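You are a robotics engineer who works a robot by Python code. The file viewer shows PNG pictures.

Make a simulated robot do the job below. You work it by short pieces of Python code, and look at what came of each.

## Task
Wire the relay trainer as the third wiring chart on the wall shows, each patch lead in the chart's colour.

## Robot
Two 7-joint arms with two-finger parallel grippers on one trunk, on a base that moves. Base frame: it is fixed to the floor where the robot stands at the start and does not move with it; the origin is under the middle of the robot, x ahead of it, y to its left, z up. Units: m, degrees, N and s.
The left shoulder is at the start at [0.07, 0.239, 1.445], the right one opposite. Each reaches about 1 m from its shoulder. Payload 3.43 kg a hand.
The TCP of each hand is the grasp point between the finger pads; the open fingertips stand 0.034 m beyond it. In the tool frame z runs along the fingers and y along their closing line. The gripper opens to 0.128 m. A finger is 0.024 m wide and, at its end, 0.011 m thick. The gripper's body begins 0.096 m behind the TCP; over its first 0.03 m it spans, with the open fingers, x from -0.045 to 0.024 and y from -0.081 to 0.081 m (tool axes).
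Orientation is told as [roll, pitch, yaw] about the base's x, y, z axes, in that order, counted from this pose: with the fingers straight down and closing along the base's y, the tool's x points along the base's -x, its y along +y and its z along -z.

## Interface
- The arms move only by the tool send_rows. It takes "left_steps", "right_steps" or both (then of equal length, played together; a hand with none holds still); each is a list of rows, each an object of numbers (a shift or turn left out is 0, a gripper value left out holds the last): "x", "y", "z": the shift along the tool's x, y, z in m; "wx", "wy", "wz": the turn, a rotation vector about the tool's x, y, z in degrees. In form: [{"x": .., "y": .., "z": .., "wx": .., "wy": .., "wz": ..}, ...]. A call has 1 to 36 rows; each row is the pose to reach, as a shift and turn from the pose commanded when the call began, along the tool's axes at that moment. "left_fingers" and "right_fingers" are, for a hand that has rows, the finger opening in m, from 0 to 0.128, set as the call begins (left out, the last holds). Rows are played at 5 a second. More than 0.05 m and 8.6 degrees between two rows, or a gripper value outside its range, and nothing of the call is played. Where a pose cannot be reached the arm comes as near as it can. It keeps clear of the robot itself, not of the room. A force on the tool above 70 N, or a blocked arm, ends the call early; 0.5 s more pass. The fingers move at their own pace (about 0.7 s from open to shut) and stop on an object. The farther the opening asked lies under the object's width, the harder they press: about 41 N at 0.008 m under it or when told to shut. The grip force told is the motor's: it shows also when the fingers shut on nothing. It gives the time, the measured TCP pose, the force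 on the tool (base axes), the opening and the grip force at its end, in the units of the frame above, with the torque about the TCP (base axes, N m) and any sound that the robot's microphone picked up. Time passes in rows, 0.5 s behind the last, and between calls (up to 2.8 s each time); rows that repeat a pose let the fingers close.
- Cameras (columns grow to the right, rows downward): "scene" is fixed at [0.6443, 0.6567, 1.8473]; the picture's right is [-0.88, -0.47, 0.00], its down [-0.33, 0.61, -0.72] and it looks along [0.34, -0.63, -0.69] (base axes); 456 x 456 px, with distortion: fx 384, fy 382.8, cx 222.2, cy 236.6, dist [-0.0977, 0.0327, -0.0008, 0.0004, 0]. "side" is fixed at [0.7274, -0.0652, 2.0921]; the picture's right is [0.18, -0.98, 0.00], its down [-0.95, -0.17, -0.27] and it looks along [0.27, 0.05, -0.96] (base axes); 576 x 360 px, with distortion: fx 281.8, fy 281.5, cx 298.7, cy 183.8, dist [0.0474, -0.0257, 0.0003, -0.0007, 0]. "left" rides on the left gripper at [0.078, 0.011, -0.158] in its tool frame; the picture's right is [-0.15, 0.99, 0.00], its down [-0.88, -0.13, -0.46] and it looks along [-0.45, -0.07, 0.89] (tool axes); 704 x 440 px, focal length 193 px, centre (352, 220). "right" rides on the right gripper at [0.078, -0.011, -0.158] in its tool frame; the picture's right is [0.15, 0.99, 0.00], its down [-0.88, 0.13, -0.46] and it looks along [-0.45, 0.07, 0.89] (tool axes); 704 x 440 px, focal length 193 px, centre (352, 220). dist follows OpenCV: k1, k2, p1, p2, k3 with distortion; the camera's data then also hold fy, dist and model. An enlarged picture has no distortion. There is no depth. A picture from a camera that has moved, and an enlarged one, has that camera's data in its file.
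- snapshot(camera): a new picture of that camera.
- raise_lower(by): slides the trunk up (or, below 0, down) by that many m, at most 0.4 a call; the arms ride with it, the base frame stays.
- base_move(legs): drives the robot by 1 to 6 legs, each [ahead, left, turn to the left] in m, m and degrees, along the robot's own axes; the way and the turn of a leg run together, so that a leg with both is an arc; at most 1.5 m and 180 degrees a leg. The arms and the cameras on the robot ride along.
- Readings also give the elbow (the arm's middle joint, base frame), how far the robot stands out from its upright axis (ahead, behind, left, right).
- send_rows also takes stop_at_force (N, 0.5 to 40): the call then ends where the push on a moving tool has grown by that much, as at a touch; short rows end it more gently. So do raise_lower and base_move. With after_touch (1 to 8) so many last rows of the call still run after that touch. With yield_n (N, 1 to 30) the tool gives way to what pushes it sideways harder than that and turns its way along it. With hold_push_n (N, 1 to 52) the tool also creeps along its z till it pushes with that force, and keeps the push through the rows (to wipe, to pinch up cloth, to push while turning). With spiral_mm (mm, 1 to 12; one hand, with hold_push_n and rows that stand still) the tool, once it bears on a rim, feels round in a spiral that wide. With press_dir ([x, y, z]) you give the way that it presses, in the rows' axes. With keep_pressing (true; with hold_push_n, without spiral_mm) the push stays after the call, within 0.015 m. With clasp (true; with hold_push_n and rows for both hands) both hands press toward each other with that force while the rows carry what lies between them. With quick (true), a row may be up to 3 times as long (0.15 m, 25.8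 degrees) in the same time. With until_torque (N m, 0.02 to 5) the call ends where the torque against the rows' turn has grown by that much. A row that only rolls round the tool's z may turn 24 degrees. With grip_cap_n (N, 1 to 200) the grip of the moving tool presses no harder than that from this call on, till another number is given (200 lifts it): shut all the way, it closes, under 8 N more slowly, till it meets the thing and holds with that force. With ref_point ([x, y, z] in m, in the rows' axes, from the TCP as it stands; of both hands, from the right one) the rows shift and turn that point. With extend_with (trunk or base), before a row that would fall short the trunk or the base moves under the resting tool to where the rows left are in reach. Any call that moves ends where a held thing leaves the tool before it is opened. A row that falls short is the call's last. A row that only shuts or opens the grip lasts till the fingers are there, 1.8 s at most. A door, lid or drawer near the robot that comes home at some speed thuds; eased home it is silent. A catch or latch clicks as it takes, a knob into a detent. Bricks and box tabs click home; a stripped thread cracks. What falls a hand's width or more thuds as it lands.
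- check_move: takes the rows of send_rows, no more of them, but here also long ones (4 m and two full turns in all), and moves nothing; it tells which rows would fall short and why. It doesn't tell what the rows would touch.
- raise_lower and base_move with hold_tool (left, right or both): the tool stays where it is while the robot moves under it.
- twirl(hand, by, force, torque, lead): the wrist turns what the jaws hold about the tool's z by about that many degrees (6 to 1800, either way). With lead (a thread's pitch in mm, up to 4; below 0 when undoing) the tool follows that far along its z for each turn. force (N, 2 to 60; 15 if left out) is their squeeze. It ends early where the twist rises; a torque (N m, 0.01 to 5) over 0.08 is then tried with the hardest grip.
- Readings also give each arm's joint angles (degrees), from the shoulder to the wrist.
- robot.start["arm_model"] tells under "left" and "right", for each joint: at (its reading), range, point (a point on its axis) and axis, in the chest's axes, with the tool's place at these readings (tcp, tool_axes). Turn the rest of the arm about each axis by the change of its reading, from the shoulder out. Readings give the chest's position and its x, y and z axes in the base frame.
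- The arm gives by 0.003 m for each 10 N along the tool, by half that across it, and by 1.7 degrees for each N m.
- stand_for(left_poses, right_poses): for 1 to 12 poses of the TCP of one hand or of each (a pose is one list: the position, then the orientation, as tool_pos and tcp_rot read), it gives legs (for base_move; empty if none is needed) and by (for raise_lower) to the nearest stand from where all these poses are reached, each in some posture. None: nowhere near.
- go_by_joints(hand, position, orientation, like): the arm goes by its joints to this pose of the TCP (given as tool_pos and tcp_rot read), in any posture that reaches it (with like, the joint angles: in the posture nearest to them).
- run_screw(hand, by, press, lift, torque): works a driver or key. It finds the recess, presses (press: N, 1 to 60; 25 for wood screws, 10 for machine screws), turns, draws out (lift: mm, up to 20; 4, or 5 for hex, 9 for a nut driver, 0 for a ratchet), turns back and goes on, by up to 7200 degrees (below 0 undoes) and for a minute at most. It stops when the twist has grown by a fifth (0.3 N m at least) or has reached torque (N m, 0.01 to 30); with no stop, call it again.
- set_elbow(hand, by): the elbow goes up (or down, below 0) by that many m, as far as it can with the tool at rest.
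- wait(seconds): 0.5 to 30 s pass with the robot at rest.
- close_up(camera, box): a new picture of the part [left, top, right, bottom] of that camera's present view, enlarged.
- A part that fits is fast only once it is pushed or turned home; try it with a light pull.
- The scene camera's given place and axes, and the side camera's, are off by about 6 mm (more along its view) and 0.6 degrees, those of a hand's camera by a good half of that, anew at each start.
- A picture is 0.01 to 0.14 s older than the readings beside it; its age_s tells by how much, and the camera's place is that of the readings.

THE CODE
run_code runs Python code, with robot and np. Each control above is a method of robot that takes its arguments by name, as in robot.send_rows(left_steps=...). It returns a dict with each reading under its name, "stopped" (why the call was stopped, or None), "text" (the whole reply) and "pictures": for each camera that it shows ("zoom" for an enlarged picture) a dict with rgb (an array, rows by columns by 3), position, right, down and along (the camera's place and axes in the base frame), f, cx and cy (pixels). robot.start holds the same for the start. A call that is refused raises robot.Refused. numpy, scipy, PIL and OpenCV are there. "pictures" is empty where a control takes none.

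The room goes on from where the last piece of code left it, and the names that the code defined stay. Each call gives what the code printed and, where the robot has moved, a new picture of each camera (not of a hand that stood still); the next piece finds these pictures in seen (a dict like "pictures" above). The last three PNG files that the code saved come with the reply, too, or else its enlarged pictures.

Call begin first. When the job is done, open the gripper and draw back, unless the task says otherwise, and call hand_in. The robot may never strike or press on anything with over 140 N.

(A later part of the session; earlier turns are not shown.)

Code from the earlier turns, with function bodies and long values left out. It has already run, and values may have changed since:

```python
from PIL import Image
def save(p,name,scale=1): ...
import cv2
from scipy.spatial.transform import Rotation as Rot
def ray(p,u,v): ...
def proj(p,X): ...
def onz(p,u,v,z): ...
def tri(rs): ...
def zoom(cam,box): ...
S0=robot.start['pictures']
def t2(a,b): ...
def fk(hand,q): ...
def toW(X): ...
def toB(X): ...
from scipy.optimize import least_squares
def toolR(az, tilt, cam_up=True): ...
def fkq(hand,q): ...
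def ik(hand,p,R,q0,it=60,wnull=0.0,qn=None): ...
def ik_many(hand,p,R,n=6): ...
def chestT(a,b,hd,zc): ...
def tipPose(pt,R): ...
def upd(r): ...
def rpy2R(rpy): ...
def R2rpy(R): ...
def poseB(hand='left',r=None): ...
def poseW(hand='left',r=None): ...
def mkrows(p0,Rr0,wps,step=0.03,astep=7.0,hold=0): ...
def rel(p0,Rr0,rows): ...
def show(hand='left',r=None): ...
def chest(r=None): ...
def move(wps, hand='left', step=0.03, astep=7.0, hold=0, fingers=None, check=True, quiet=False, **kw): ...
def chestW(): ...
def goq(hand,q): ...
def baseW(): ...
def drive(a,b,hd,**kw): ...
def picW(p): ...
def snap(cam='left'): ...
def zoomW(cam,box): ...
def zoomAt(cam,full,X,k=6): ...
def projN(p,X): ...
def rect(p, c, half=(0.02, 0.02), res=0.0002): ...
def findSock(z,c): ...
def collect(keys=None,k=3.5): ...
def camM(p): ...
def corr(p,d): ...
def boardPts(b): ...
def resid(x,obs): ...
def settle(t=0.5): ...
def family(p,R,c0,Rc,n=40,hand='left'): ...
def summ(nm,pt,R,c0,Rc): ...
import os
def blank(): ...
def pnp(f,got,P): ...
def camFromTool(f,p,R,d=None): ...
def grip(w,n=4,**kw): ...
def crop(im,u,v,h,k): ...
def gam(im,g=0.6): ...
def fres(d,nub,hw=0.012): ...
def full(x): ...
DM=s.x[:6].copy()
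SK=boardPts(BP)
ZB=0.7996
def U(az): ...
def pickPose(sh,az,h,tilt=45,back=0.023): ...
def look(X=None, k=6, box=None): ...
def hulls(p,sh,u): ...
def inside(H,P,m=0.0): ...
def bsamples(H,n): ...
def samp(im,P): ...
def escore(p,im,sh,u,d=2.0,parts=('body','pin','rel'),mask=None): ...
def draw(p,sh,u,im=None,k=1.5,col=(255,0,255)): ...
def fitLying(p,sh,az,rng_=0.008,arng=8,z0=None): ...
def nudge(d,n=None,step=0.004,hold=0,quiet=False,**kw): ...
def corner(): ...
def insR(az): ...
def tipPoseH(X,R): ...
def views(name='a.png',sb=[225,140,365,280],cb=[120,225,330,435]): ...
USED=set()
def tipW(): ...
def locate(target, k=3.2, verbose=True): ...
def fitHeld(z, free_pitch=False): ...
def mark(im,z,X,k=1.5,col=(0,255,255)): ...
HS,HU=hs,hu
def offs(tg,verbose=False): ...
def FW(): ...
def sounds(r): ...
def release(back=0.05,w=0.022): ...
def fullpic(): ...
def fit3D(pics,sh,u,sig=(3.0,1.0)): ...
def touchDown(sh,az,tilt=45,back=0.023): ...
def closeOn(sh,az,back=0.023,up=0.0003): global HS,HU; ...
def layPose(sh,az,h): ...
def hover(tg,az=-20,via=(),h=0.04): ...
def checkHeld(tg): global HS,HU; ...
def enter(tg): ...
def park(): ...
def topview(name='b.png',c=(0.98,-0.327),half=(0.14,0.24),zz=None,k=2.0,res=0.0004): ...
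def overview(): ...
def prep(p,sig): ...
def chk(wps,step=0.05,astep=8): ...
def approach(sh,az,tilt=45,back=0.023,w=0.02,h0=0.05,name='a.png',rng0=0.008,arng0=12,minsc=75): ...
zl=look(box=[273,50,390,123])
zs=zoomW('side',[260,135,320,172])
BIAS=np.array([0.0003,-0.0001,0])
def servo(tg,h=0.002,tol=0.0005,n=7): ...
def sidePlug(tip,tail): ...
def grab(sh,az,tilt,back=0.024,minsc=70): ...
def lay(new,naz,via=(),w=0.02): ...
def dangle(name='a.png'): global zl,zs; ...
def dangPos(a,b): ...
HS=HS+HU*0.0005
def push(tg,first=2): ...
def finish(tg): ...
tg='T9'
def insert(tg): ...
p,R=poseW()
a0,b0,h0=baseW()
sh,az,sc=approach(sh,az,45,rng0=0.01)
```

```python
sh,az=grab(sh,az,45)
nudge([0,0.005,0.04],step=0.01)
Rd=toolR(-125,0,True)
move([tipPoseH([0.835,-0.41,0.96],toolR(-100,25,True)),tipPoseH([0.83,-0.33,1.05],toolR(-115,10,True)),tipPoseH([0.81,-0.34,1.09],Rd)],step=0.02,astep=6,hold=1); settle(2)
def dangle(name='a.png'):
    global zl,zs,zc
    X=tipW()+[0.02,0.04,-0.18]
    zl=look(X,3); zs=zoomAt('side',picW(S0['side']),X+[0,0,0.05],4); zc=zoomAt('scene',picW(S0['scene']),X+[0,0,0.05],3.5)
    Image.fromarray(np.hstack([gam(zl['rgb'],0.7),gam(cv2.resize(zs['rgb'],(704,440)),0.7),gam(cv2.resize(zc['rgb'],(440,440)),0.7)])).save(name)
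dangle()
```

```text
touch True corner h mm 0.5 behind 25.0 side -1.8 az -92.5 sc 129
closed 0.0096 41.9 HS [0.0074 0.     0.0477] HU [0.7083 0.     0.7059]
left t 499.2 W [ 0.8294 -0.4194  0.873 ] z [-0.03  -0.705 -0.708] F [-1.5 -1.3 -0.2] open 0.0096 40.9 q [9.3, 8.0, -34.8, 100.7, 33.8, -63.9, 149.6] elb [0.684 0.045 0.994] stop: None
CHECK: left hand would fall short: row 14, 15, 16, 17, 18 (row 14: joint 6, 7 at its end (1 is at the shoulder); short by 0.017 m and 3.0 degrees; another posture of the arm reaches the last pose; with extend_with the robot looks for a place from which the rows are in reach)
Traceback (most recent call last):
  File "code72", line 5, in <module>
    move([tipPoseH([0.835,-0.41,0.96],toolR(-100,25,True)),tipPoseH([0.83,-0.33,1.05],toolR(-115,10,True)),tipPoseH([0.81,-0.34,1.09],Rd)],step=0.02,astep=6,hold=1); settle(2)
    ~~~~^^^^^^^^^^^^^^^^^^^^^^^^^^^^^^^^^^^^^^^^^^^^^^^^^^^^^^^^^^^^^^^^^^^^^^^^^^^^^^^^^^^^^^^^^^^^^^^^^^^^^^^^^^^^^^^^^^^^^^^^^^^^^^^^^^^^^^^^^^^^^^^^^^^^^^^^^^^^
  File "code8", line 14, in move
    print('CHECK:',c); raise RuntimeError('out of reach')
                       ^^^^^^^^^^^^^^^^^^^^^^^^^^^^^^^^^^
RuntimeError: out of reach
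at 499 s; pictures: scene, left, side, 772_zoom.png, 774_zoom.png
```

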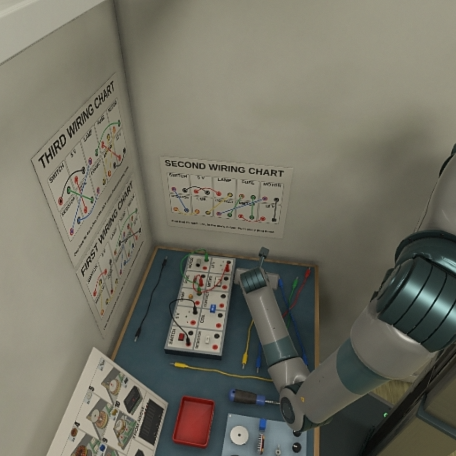

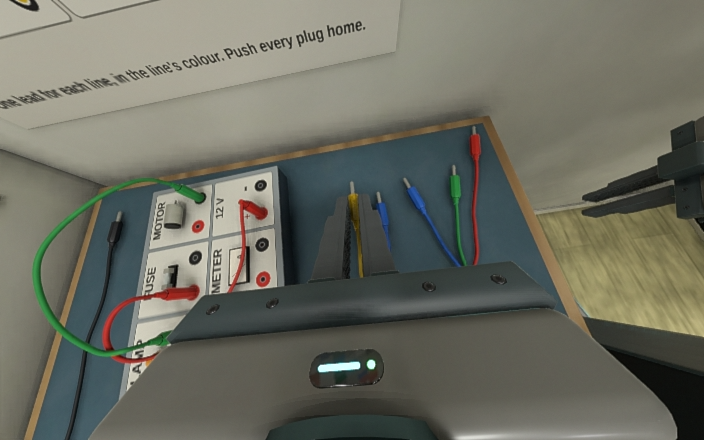

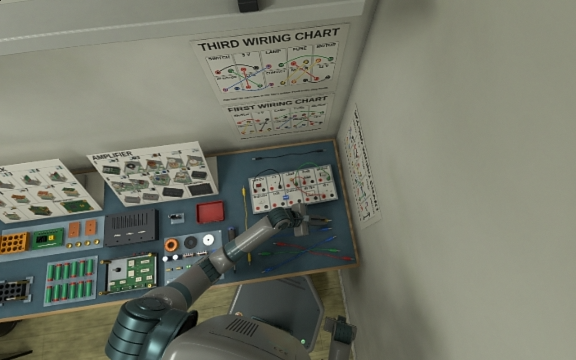

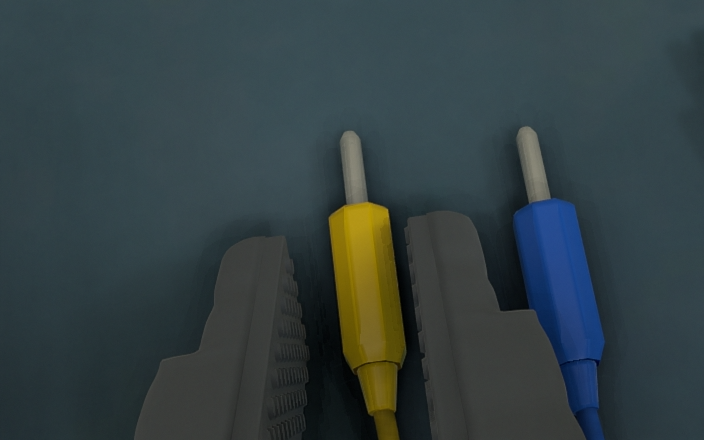

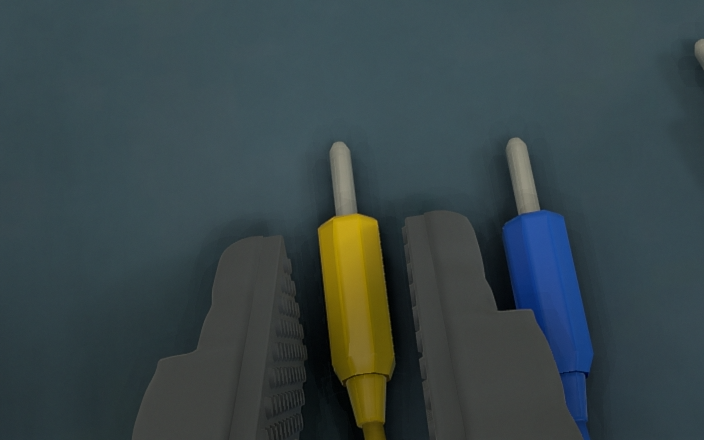

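```python
Rd=toolR(-150,5,True)
wps=[tipPoseH([0.83,-0.41,0.94],toolR(-125,28,True)),tipPoseH([0.82,-0.34,1.03],toolR(-145,15,True)),tipPoseH([0.79,-0.33,1.08],Rd)]
if chk(wps):
    move(wps,step=0.02,astep=6,hold=1); settle(2); dangle()
```

```text
every row is in reach
left t 503.1 W [ 0.8126 -0.3187  1.1366] z [-0.068 -0.043 -0.997] F [-0.2 -1.   0.1] open 0.0096 41.1 q [72.5, 20.8, -76.2, 121.7, 81.3, -100.4, 155.3] elb [ 0.99  -0.02   1.292] stop: None
at 506 s; pictures: scene, left, side, a.png
```

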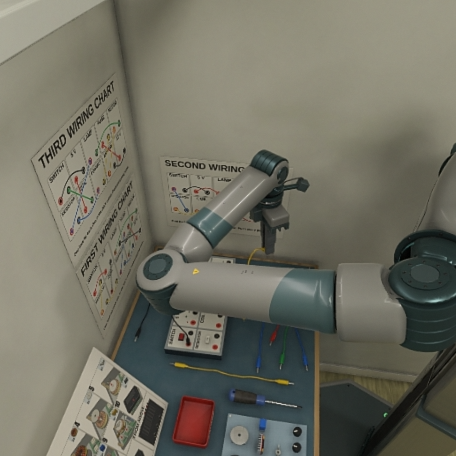

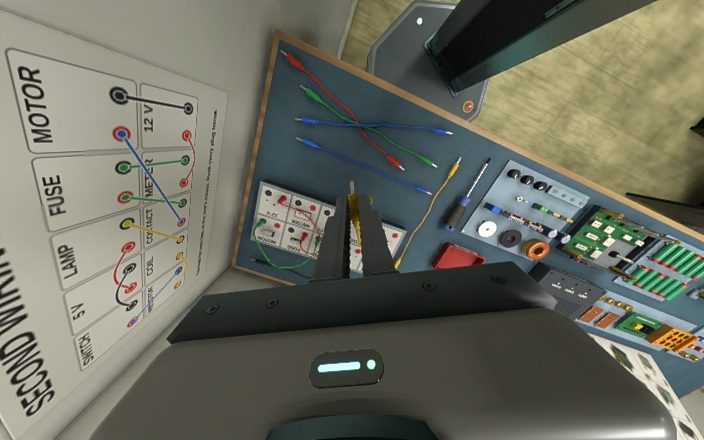

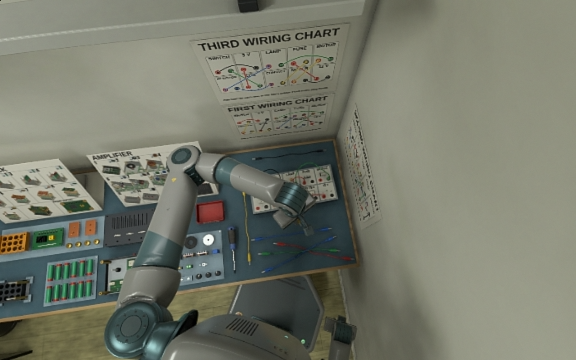

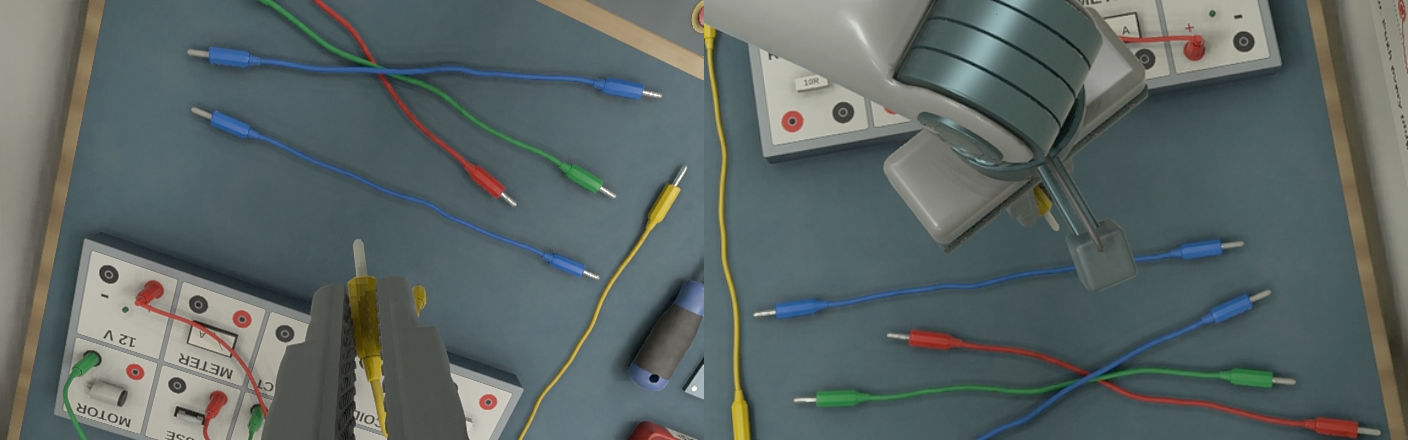

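```python
X=onz(zl,419,293,0.868); print(X,X-tipW()); dang=X-tipW(); dang[2]=-0.237
tg='T7'; taz=146; land=SK[tg]+U(taz)*0.245; land[2]=ZB; t0_=land-dang; print(land,t0_)
dv=-U(taz); Ri=insR(0)
Rm=Rd@Rot.from_rotvec(Rot.from_matrix(Rd.T@Ri).as_rotvec()*0.35).as_matrix(); Rm2=Rd@Rot.from_rotvec(Rot.from_matrix(Rd.T@Ri).as_rotvec()*0.75).as_matrix()
wps=[tipPoseH(t0_+[0,0,0.02],Rd),tipPoseH(t0_,Rd),tipPoseH(t0_+dv*0.03-[0,0,0.014],Rd),tipPoseH(t0_+dv*0.11-[0,0,0.06],Rm),tipPoseH(SK[tg]-dv*0.06+[0,0,0.085],Rm2),tipPoseH(SK[tg]+[-0.01,0,0.055],Ri)]
assert chk(wps)
move(wps[:1],step=0.015,hold=2); settle(1.5)
move(wps[1:],step=0.012,astep=5,hold=1); settle()
views('b.png')
z=look(SK[tg]+[0,0,0.03],3); p,R=poseW(); im=draw(z,p+R@HS,R@HU); mark(im,z,SK[tg],col=(0,255,0)); Image.fromarray(im).save('a.png')
```

```text
[ 0.8532 -0.2614  0.868 ] [ 0.061   0.0692 -0.2105]
[ 0.8165 -0.2839  0.7996] [ 0.7555 -0.3531  1.0366]
every row is in reach
left t 509.0 W [ 0.7751 -0.3413  1.1163] z [-0.08  -0.04  -0.996] F [0.4 0.6 0.1] open 0.0096 41.4 q [70.3, 15.6, -78.4, 120.9, 78.4, -99.9, 159.9] elb [ 0.975 -0.059  1.273] stop: None
left t 517.0 W [ 0.982  -0.4212  0.9433] z [ 0.708 -0.003 -0.706] F [-1.2 -0.   0.3] open 0.0096 41.1 q [71.8, 2.7, -114.3, 86.7, 33.3, -91.2, 128.2] elb [ 0.936 -0.141  1.264] stop: None
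at 518 s; pictures: scene, left, side, b.png, a.png
```

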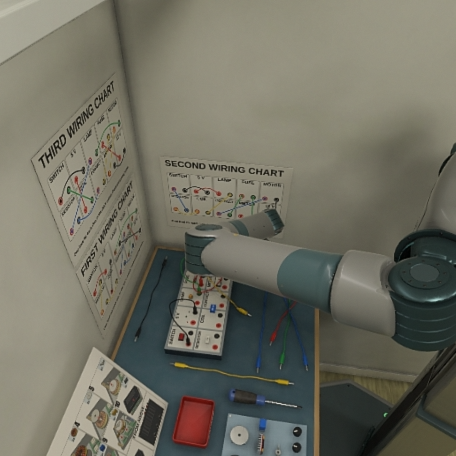

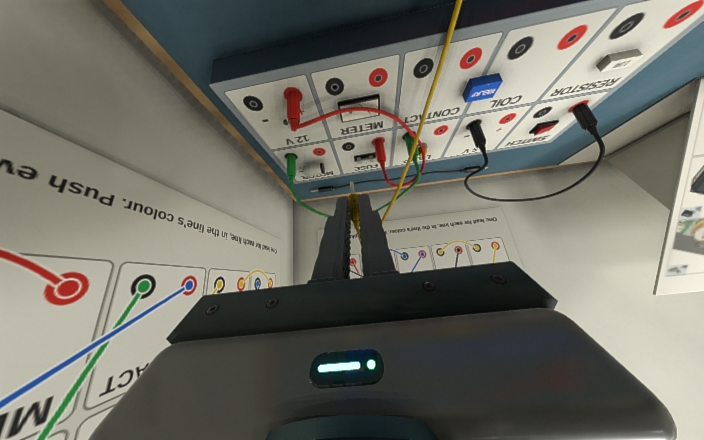

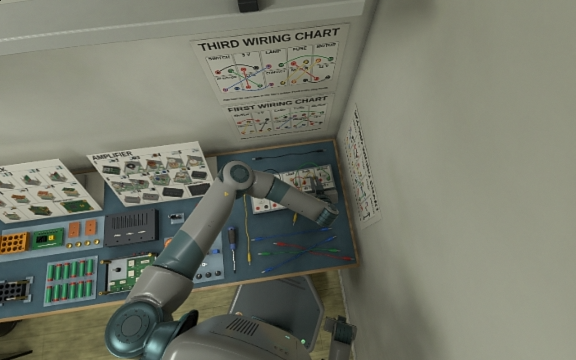

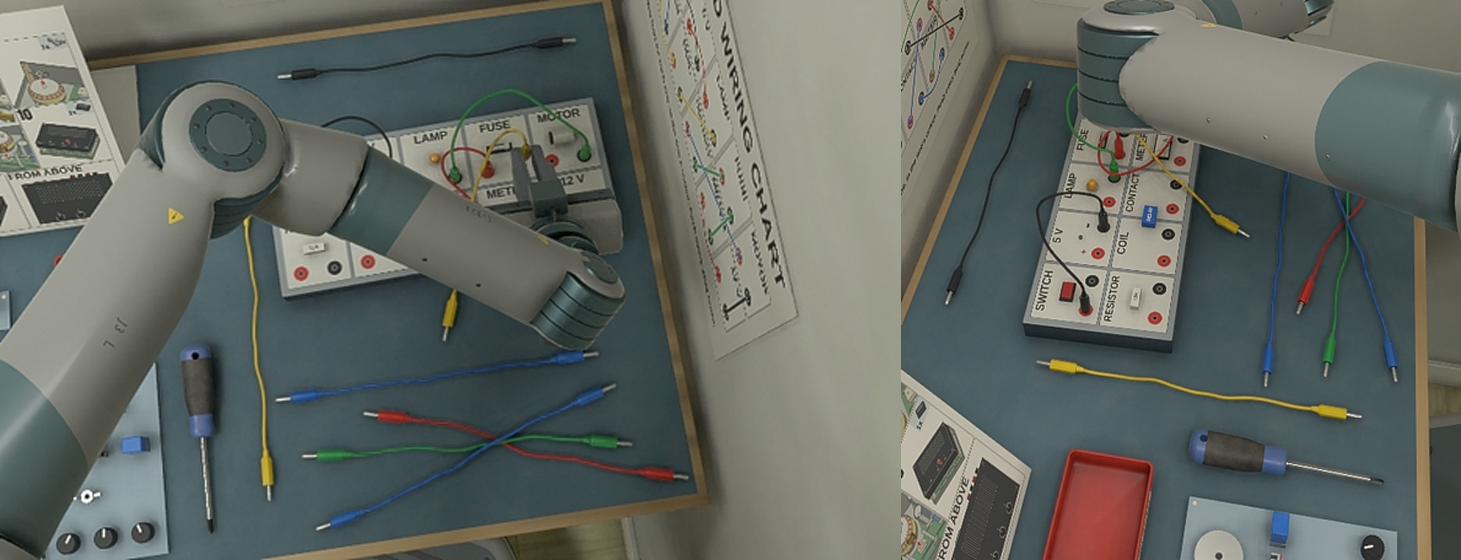

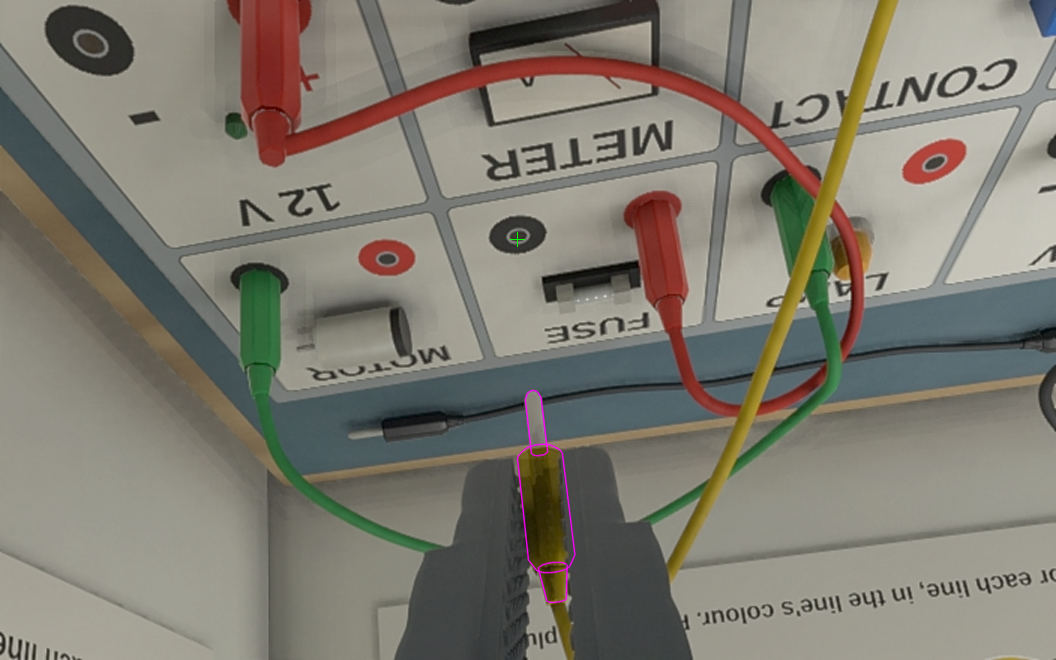

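```python
def down(tg,az):
    r=move([tipPoseH(SK[tg]+[0,0,0.03],insR(az)),tipPoseH(SK[tg]+[0,0,0.009],insR(az))],step=0.005,stop_at_force=4); settle(); checkHeld(tg); return not r['stopped']
if down(tg,0):
    os.replace('a.png','b.png'); ok=insert(tg)
```

```text
left t 520.3 W [ 0.9901 -0.4229  0.8983] z [ 0.708 -0.002 -0.706] F [-0.6  0.3  0.3] open 0.0096 41.2 q [68.1, 1.4, -115.9, 79.7, 30.8, -86.5, 127.7] elb [ 0.921 -0.144  1.234] stop: None
held fit [-0.14 -0.1   0.03] 24.6 opening 0.0096
rings ['T7', 'T8'] rms px 0.01 tip err mm [ 0.15 -0.15  1.6 ] rot [-0.   -0.   -0.02]
tip - socket [-0.87 -2.41  9.59]
  servo [(-0.9, -2.4, 9.6), (2.7, 0.4, 1.4), (-0.3, 0.7, 3.4), (-0.6, -0.9, 2.0), (0.1, 0.7, 3.1), (1.2, -0.7, 0.7), (0.1, 0.9, 1.8)]
entered [ 0.93  0.01 -5.11] [ 1.5 -2.5  2.3] 
  push [(-8.2, 2.5, 3.5), (-10.9, 2.9, 2.7), (-11.1, 3.9, 4.2), (-12.1, 8.2, 2.0), (-13.3, 10.3, 1.1), (-15.9, 8.1, 0.7), (-17.9, 11.0, 2.8, 'heard: snap'), (-17.8, 13.4, 2.2)]
snapped True
left t 540.1 W [ 0.9564 -0.4198  0.9094] z [ 0.708 -0.001 -0.706] F [0.3 0.2 0.4] open 0.0216 0.1 q [67.7, 0.8, -115.3, 84.5, 30.7, -91.6, 130.1] elb [ 0.919 -0.149  1.234] stop: None
at 540 s; pictures: scene, left, side, b.png, a.png
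```

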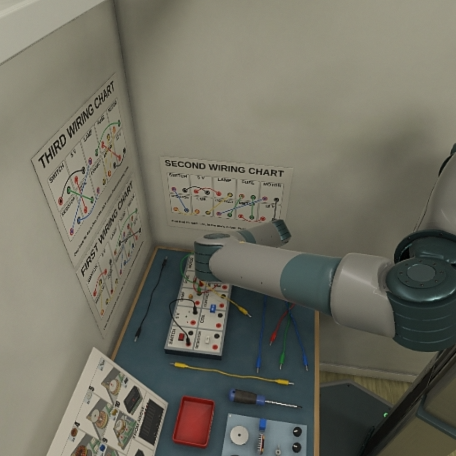

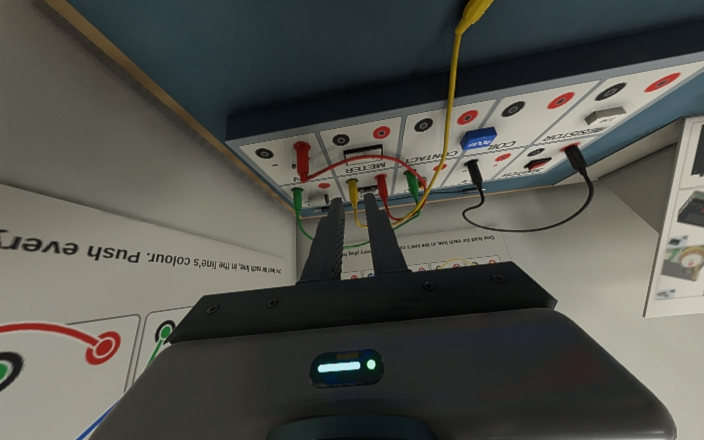

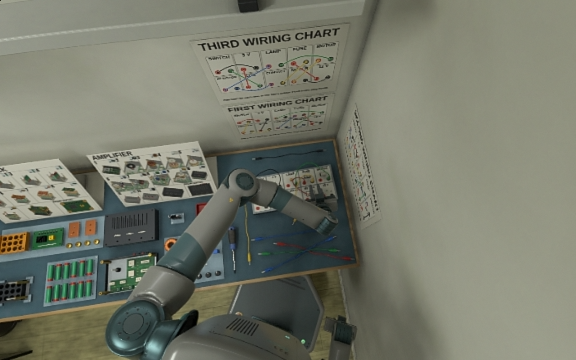

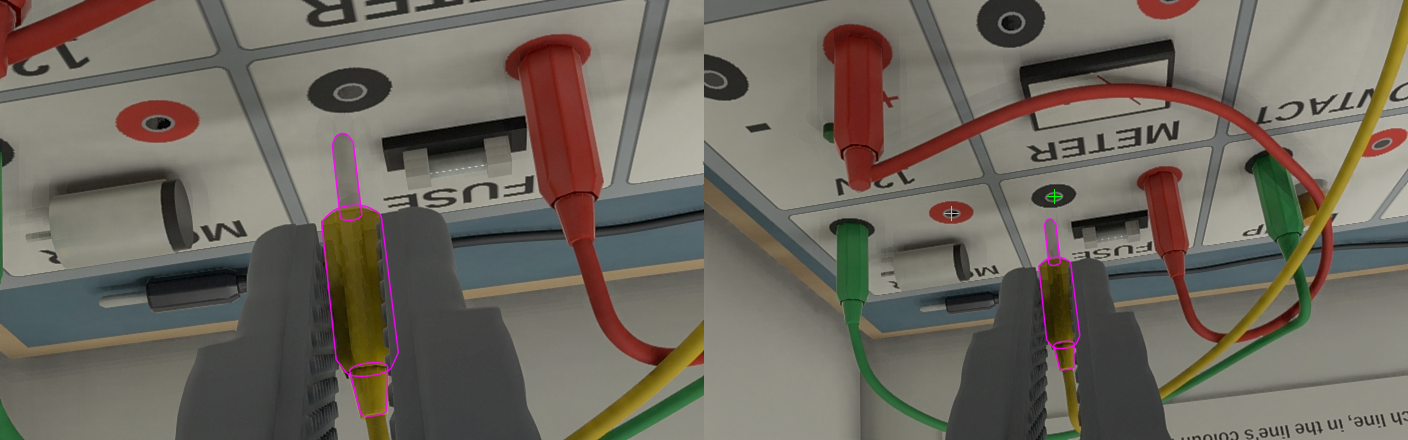

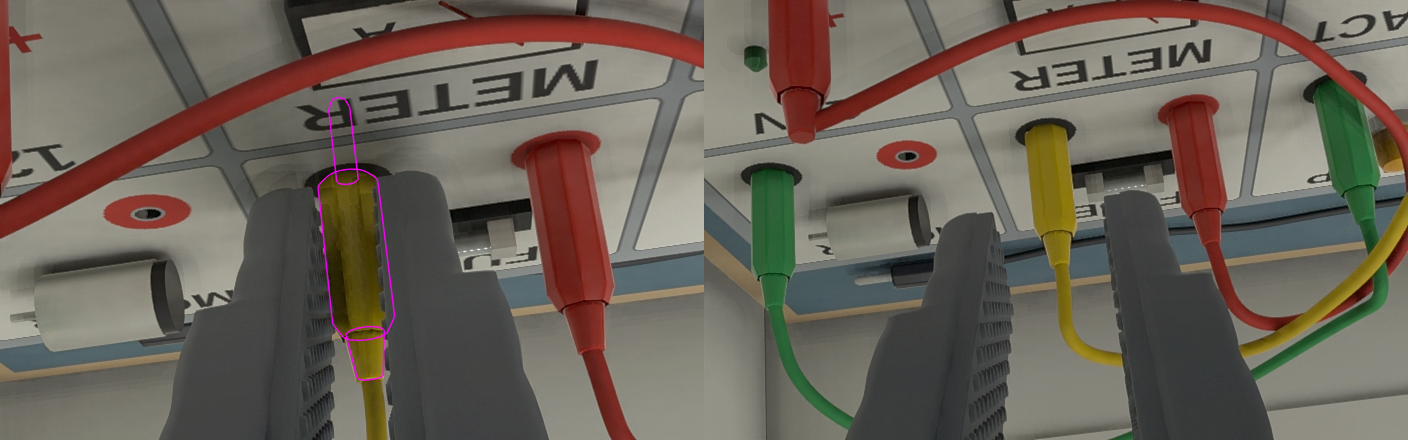

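```python
def locate(target,k=3.2,verbose=True):
    z=look(SK[target]+[0,0,0.008],k); got={}
    def scan(zz):
        for s_ in SK:
            if s_ in USED or s_ in got: continue
            if (SK[s_]-zz['position'])@zz['along']<0.05: continue
            u,v=proj(zz,SK[s_])
            if 25<u<679 and 15<v<425:
                ce=findSock(zz,SK[s_])
                if ce is not None: got[s_]=projN(z,ce)
    scan(z)
    if len(got)<3:
        p,R=poseW(); f=camFromTool({'f':193.3,'cx':352.,'cy':220.},p,R,DM)
        for s_ in sorted([s_ for s_ in SK if s_ not in USED and s_ not in got],key=lambda s_:np.linalg.norm(SK[s_]-SK[target]))[:4]:
            if len(got)>=3: break
            if s_ in got or s_==target or (SK[s_]-f['position'])@f['along']<0.05: continue
            u,v=proj(f,SK[s_])
            if 20<u<684 and 10<v<260: scan(look(SK[s_],4))
    if not got: return z,None,got
    M=camM(z); p,R=poseW(); tipc=M.T@(tipW()-z['position'])
    def res(d):
        q=corr(z,d); dt=q['position']+camM(q)@tipc-tipW()
        return np.r_[np.concatenate([projN(q,SK[s_])-uv for s_,uv in got.items()])/0.15,dt/0.0012,d[3:]/0.005]
    s2=least_squares(res,np.zeros(6),x_scale=0.001,loss='soft_l1'); q=corr(z,s2.x)
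    dt=q['position']+camM(q)@tipc-tipW()
    if verbose: print('rings',list(got),'rms px',round(float(np.std(s2.fun[:-6])*0.15),2),'tip err mm',(dt*1000).round(2))
    return q,dt,got
def offs(tg,verbose=False):
    q,dt,got=locate(tg,verbose=verbose)
    if dt is None: dt=np.zeros(3); print('   (no rings: arm reading only)')
    return tipW()+dt-SK[tg],q,dt
def servo(tg,h=0.002,tol=0.0007,n=8):
    log=[]
    for i in range(n):
        e,q,dt=offs(tg); log.append(tuple((e*1000).round(1).tolist()))
        d=np.array([0,0,h])+BIAS-e
        if np.linalg.norm(d[:2])<tol and -0.002<d[2]<0.0015: break
        if i==n-1: break
        d*=0.85 if i==0 else 0.55
        nudge(d,hold=2,quiet=True)
    print('  servo',log); return e
BIAS=np.array([0.0005,-0.0001,0])
sh,az=sidePlug((269,500),(264,448)); print(sh,az)
p,R=poseW()
wps=[(p+[-0.01,0.0,0.10],R),([0.86,-0.28,1.04],toolR(0,10,False)),pickPose(sh,az,0.13,45)]
assert chk(wps+[pickPose(sh,az,0,45)])
move(wps,hold=1,fingers=0.02)
sh,az,sc=approach(sh,az,45,rng0=0.01)
```

```text
[ 0.7111 -0.0888  0.8049] 179.6017146848018
every row is in reach
left t 545.1 W [ 0.7502 -0.0862  0.964 ] z [-0.705  0.002 -0.71 ] F [-0.2 -0.2 -0.5] open 0.0193 0.1 q [53.5, 52.9, -91.5, 118.6, 101.8, -73.3, 84.9] elb [0.937 0.235 1.239] stop: None
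left t 548.8 W [ 0.748  -0.0938  0.8789] z [-0.708  0.006 -0.706] F [ 0.1 -0.  -0.2] open 0.0193 0.0 q [47.7, 47.5, -94.1, 106.7, 98.5, -69.7, 77.0] elb [0.925 0.207 1.198] stop: None
fit [ 0.7083 -0.0918  0.8049] 178.1 128
left t 551.3 W [ 0.7494 -0.0894  0.8434] z [-0.706  0.021 -0.708] F [ 0.7 -0.1 -0.2] open 0.0193 0.0 q [45.5, 45.4, -94.6, 101.6, 97.4, -69.1, 73.1] elb [0.918 0.196 1.179] stop: None
fit [ 0.7098 -0.0899  0.8049] 179.2 127
at 552 s; pictures: scene, left, side, a.png
```

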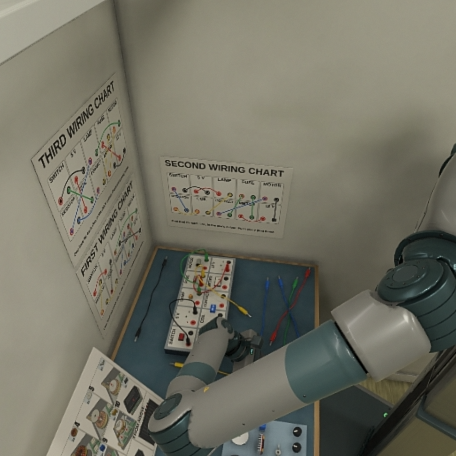

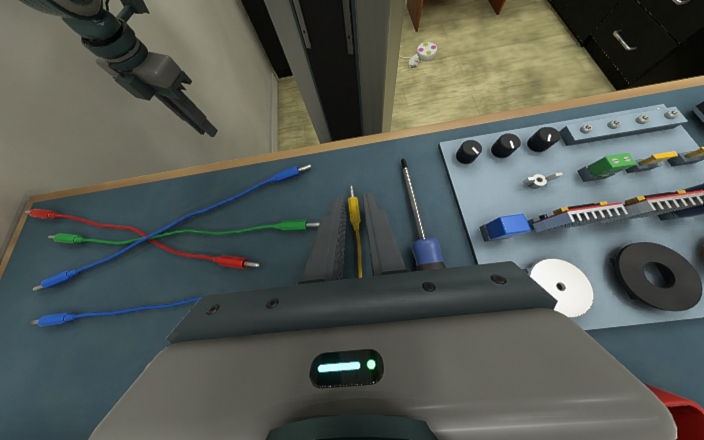

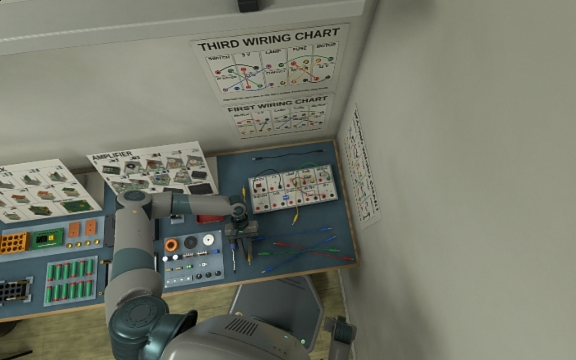

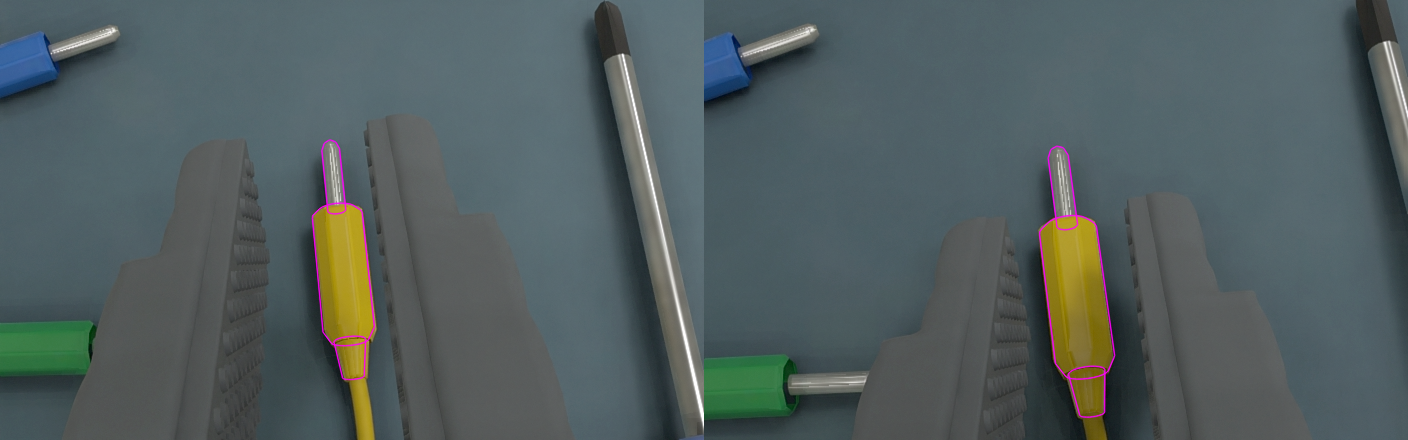

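```python
sh,az=grab(sh,az,45)
nudge([0.005,0,0.04],step=0.01)
Rd=toolR(-150,5,True)
wps=[tipPoseH([0.76,-0.09,0.96],toolR(180,28,True)),tipPoseH([0.83,-0.10,1.06],toolR(-175,15,True)),tipPoseH([0.82,-0.12,1.11],toolR(-170,10,True)),tipPoseH([0.78,-0.25,1.11],toolR(-160,8,True)),tipPoseH([0.76,-0.45,1.10],Rd)]
if chk(wps):
    move(wps,step=0.018,astep=6,hold=1); settle(2); dangle()
```

```text
touch True corner h mm 0.4 behind 22.5 side -0.6 az 178.3 sc 126
closed 0.0098 41.2 HS [0.0077 0.     0.047 ] HU [0.7071 0.     0.7071]
left t 558.8 W [ 0.7539 -0.0913  0.8718] z [-0.708  0.011 -0.706] F [-0.2 -0.3 -0.2] open 0.0098 40.8 q [47.0, 47.2, -93.2, 105.1, 98.4, -70.6, 75.6] elb [0.922 0.209 1.193] stop: None
every row is in reach
left t 568.6 W [ 0.7797 -0.438   1.156 ] z [-0.072 -0.036 -0.997] F [-0.3 -0.3 -0.4] open 0.0098 40.8 q [83.0, 5.6, -85.7, 104.1, 86.2, -91.0, 156.1] elb [ 0.965 -0.135  1.367] stop: None
at 571 s; pictures: scene, left, side, a.png
```

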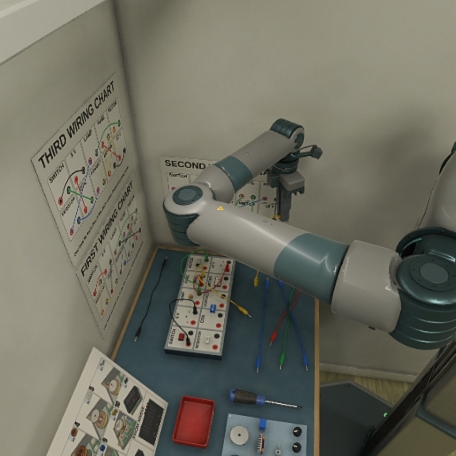

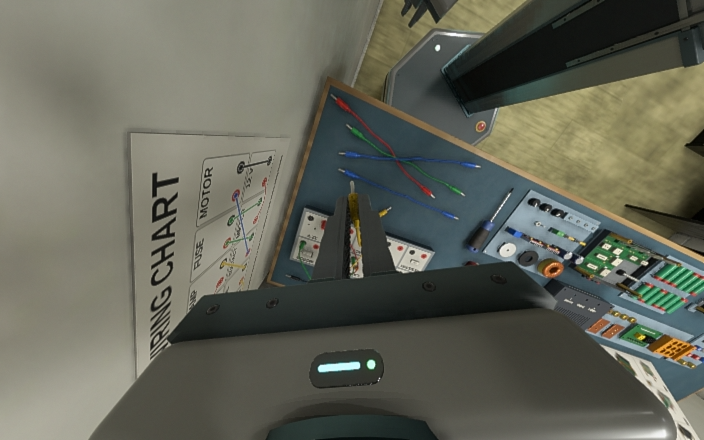

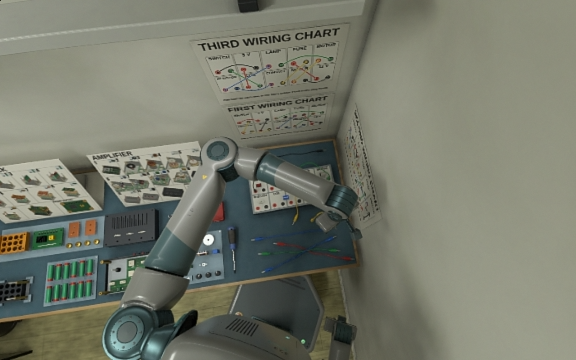

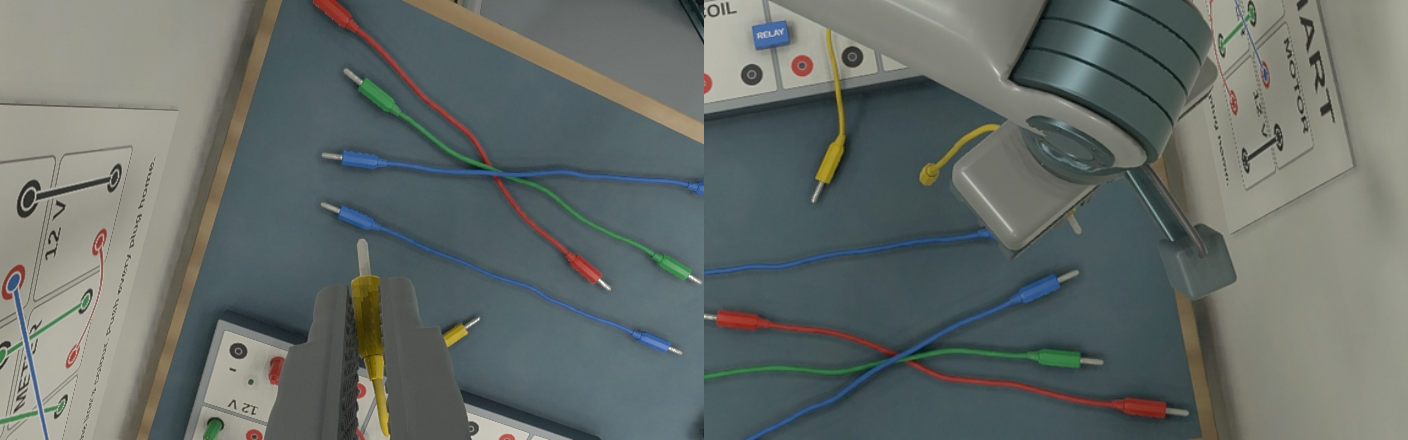

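```python
X=onz(zs,(929-704)*zs['rgb'].shape[1]/704,174*zs['rgb'].shape[0]/440,tipW()[2]-0.21); print(X,X-tipW()); dang=X-tipW(); dang[2]=-0.237
def layDangling(tg,taz,dist,haz,dang,Rd):
    land=SK[tg]+U(taz)*dist; land[2]=ZB; t0_=land-dang; print('land',land,t0_)
    dv=-U(taz); Ri=insR(haz); rv=Rot.from_matrix(Rd.T@Ri).as_rotvec()
    Rm=Rd@Rot.from_rotvec(rv*0.35).as_matrix(); Rm2=Rd@Rot.from_rotvec(rv*0.75).as_matrix()
    wps=[tipPoseH(t0_+[0,0,0.02],Rd),tipPoseH(t0_,Rd),tipPoseH(t0_+dv*0.03-[0,0,0.014],Rd),tipPoseH(t0_+dv*0.10-[0,0,0.06],Rm),tipPoseH(SK[tg]-dv*0.07+[0,0,0.085],Rm2),tipPoseH(SK[tg]+[-0.012,0,0.05],Ri)]
    assert chk(wps)
    move(wps[:1],step=0.015,hold=2); settle(1.5)
    move(wps[1:],step=0.012,astep=5,hold=1); settle()
    views('b.png')
    z=look(SK[tg]+[0,0,0.03],3); p,R=poseW(); im=draw(z,p+R@HS,R@HU); mark(im,z,SK[tg],col=(0,255,0)); Image.fromarray(im).save('a.png')
tg='T8'; layDangling(tg,166,0.222,-5,dang,Rd)
```

```text
[ 0.8343 -0.3812  0.8887] [ 0.0759  0.0689 -0.21  ]
land [ 0.8052 -0.4052  0.7996] [ 0.7292 -0.4741  1.0366]
every row is in reach
left t 574.6 W [ 0.7513 -0.4614  1.1141] z [-0.078 -0.043 -0.996] F [ 0.4 -0.3  0.7] open 0.0098 40.6 q [79.5, 1.4, -88.5, 101.5, 81.8, -88.7, 157.6] elb [ 0.946 -0.161  1.338] stop: None
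left t 582.8 W [ 0.9811 -0.4583  0.9417] z [ 0.708 -0.064 -0.703] F [ 0.3 -0.5 -0.5] open 0.0098 41.1 q [77.3, -3.7, -124.1, 81.3, 39.6, -81.2, 130.6] elb [ 0.919 -0.186  1.301] stop: None
at 583 s; pictures: scene, left, side, b.png, a.png
```

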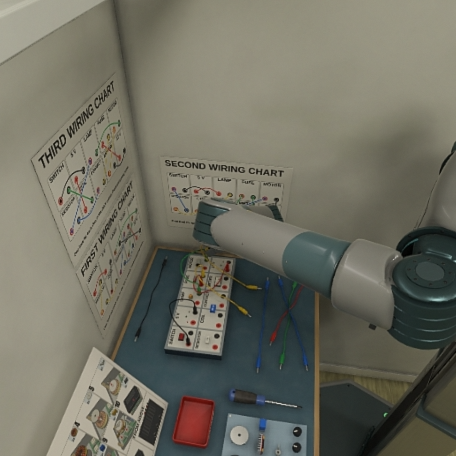

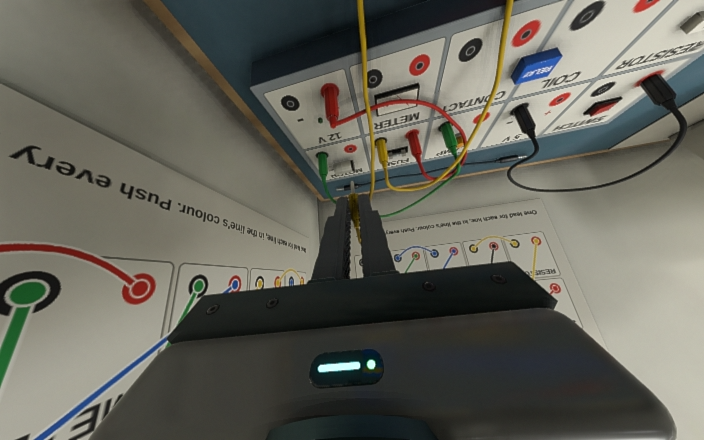

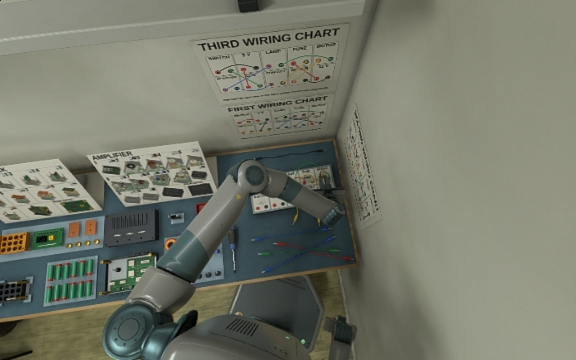

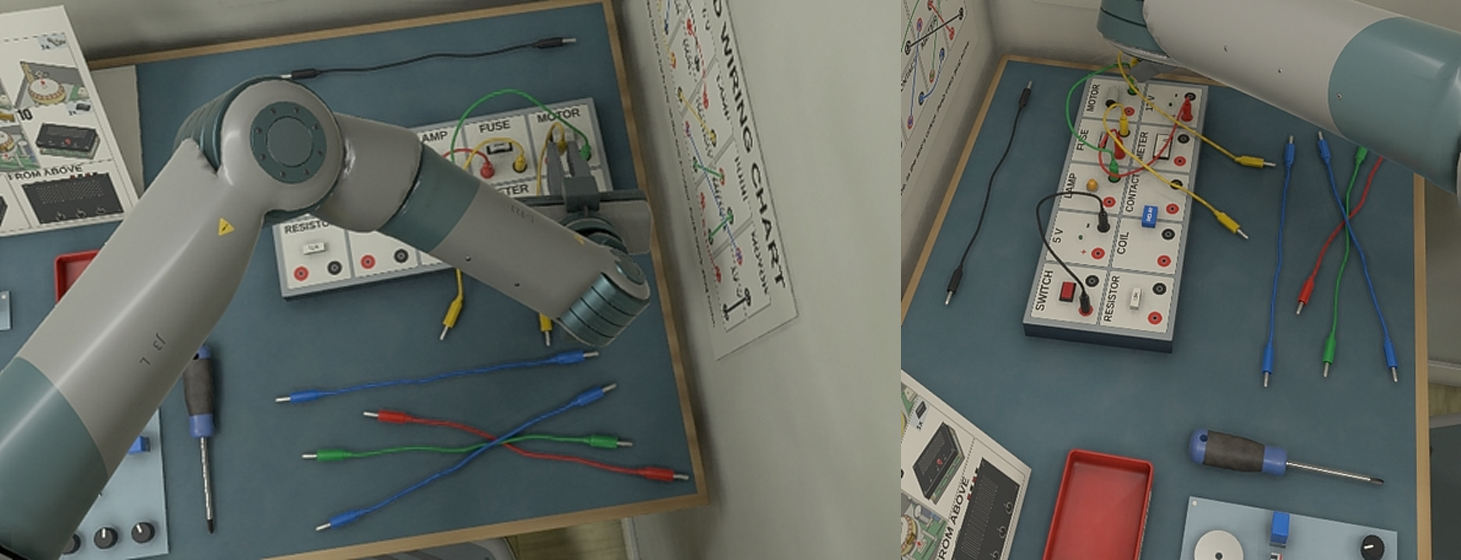

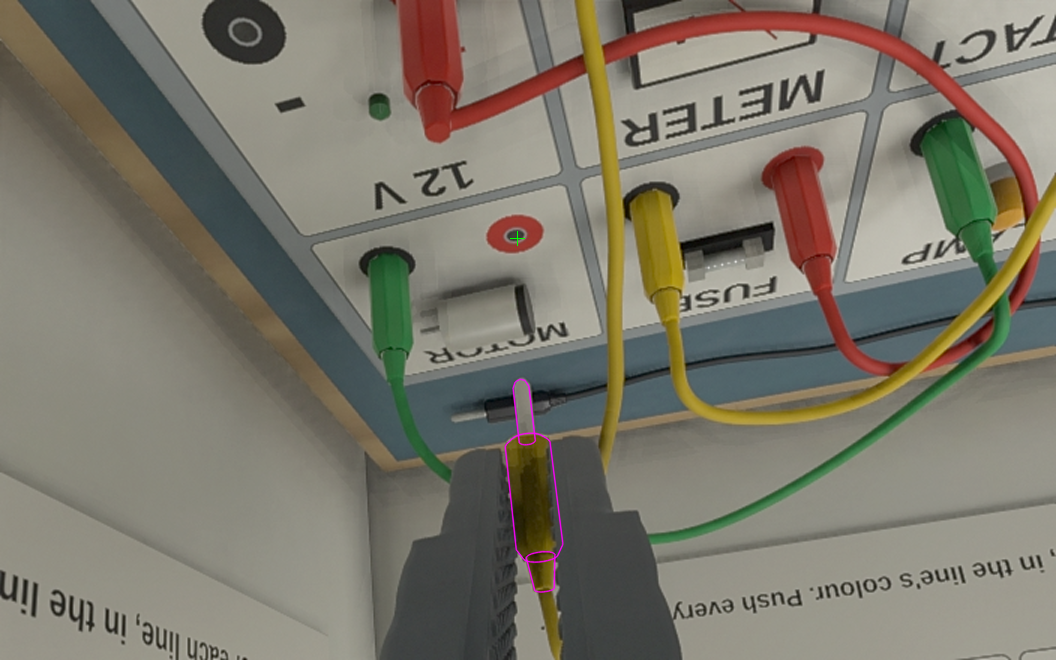

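```python
if down(tg,-6):
    os.replace('a.png','b.png'); ok=insert(tg)
```

```text
left t 585.8 W [ 0.9923 -0.4548  0.899 ] z [ 0.7   -0.073 -0.711] F [ 0.6  0.4 -0.4] open 0.0098 41.0 q [73.0, -3.5, -124.9, 75.7, 36.4, -77.0, 128.7] elb [ 0.914 -0.18   1.271] stop: None
held fit [0.08 0.17 0.07] 29.5 opening 0.0098
rings ['T8', 'B9', 'B6'] rms px 0.01 tip err mm [0.2  0.24 0.31]
tip - socket [-0.51  1.55  8.56]
  servo [(-0.5, 1.6, 8.6), (0.5, -0.0, 2.9)]
entered [-0.16  0.16 -5.52] [-1.2  0.5  0.4] stopped
  push [(-6.4, 5.1, 2.4), (-9.5, 3.7, 4.6), (-10.8, 5.2, 2.0), (-12.1, 8.5, 2.5), (-12.8, 10.1, 3.6), (-13.5, 12.7, 4.3), (-16.6, 9.4, 2.4, 'heard: snap'), (-17.2, 14.4, 4.5)]
snapped True
left t 603.9 W [ 0.9594 -0.4519  0.9129] z [ 0.702 -0.069 -0.708] F [-0.5  1.   0.6] open 0.0216 0.1 q [72.8, -3.9, -123.3, 80.9, 35.7, -83.0, 130.8] elb [ 0.915 -0.182  1.27 ] stop: None
at 604 s; pictures: scene, left, side, b.png, a.png
```

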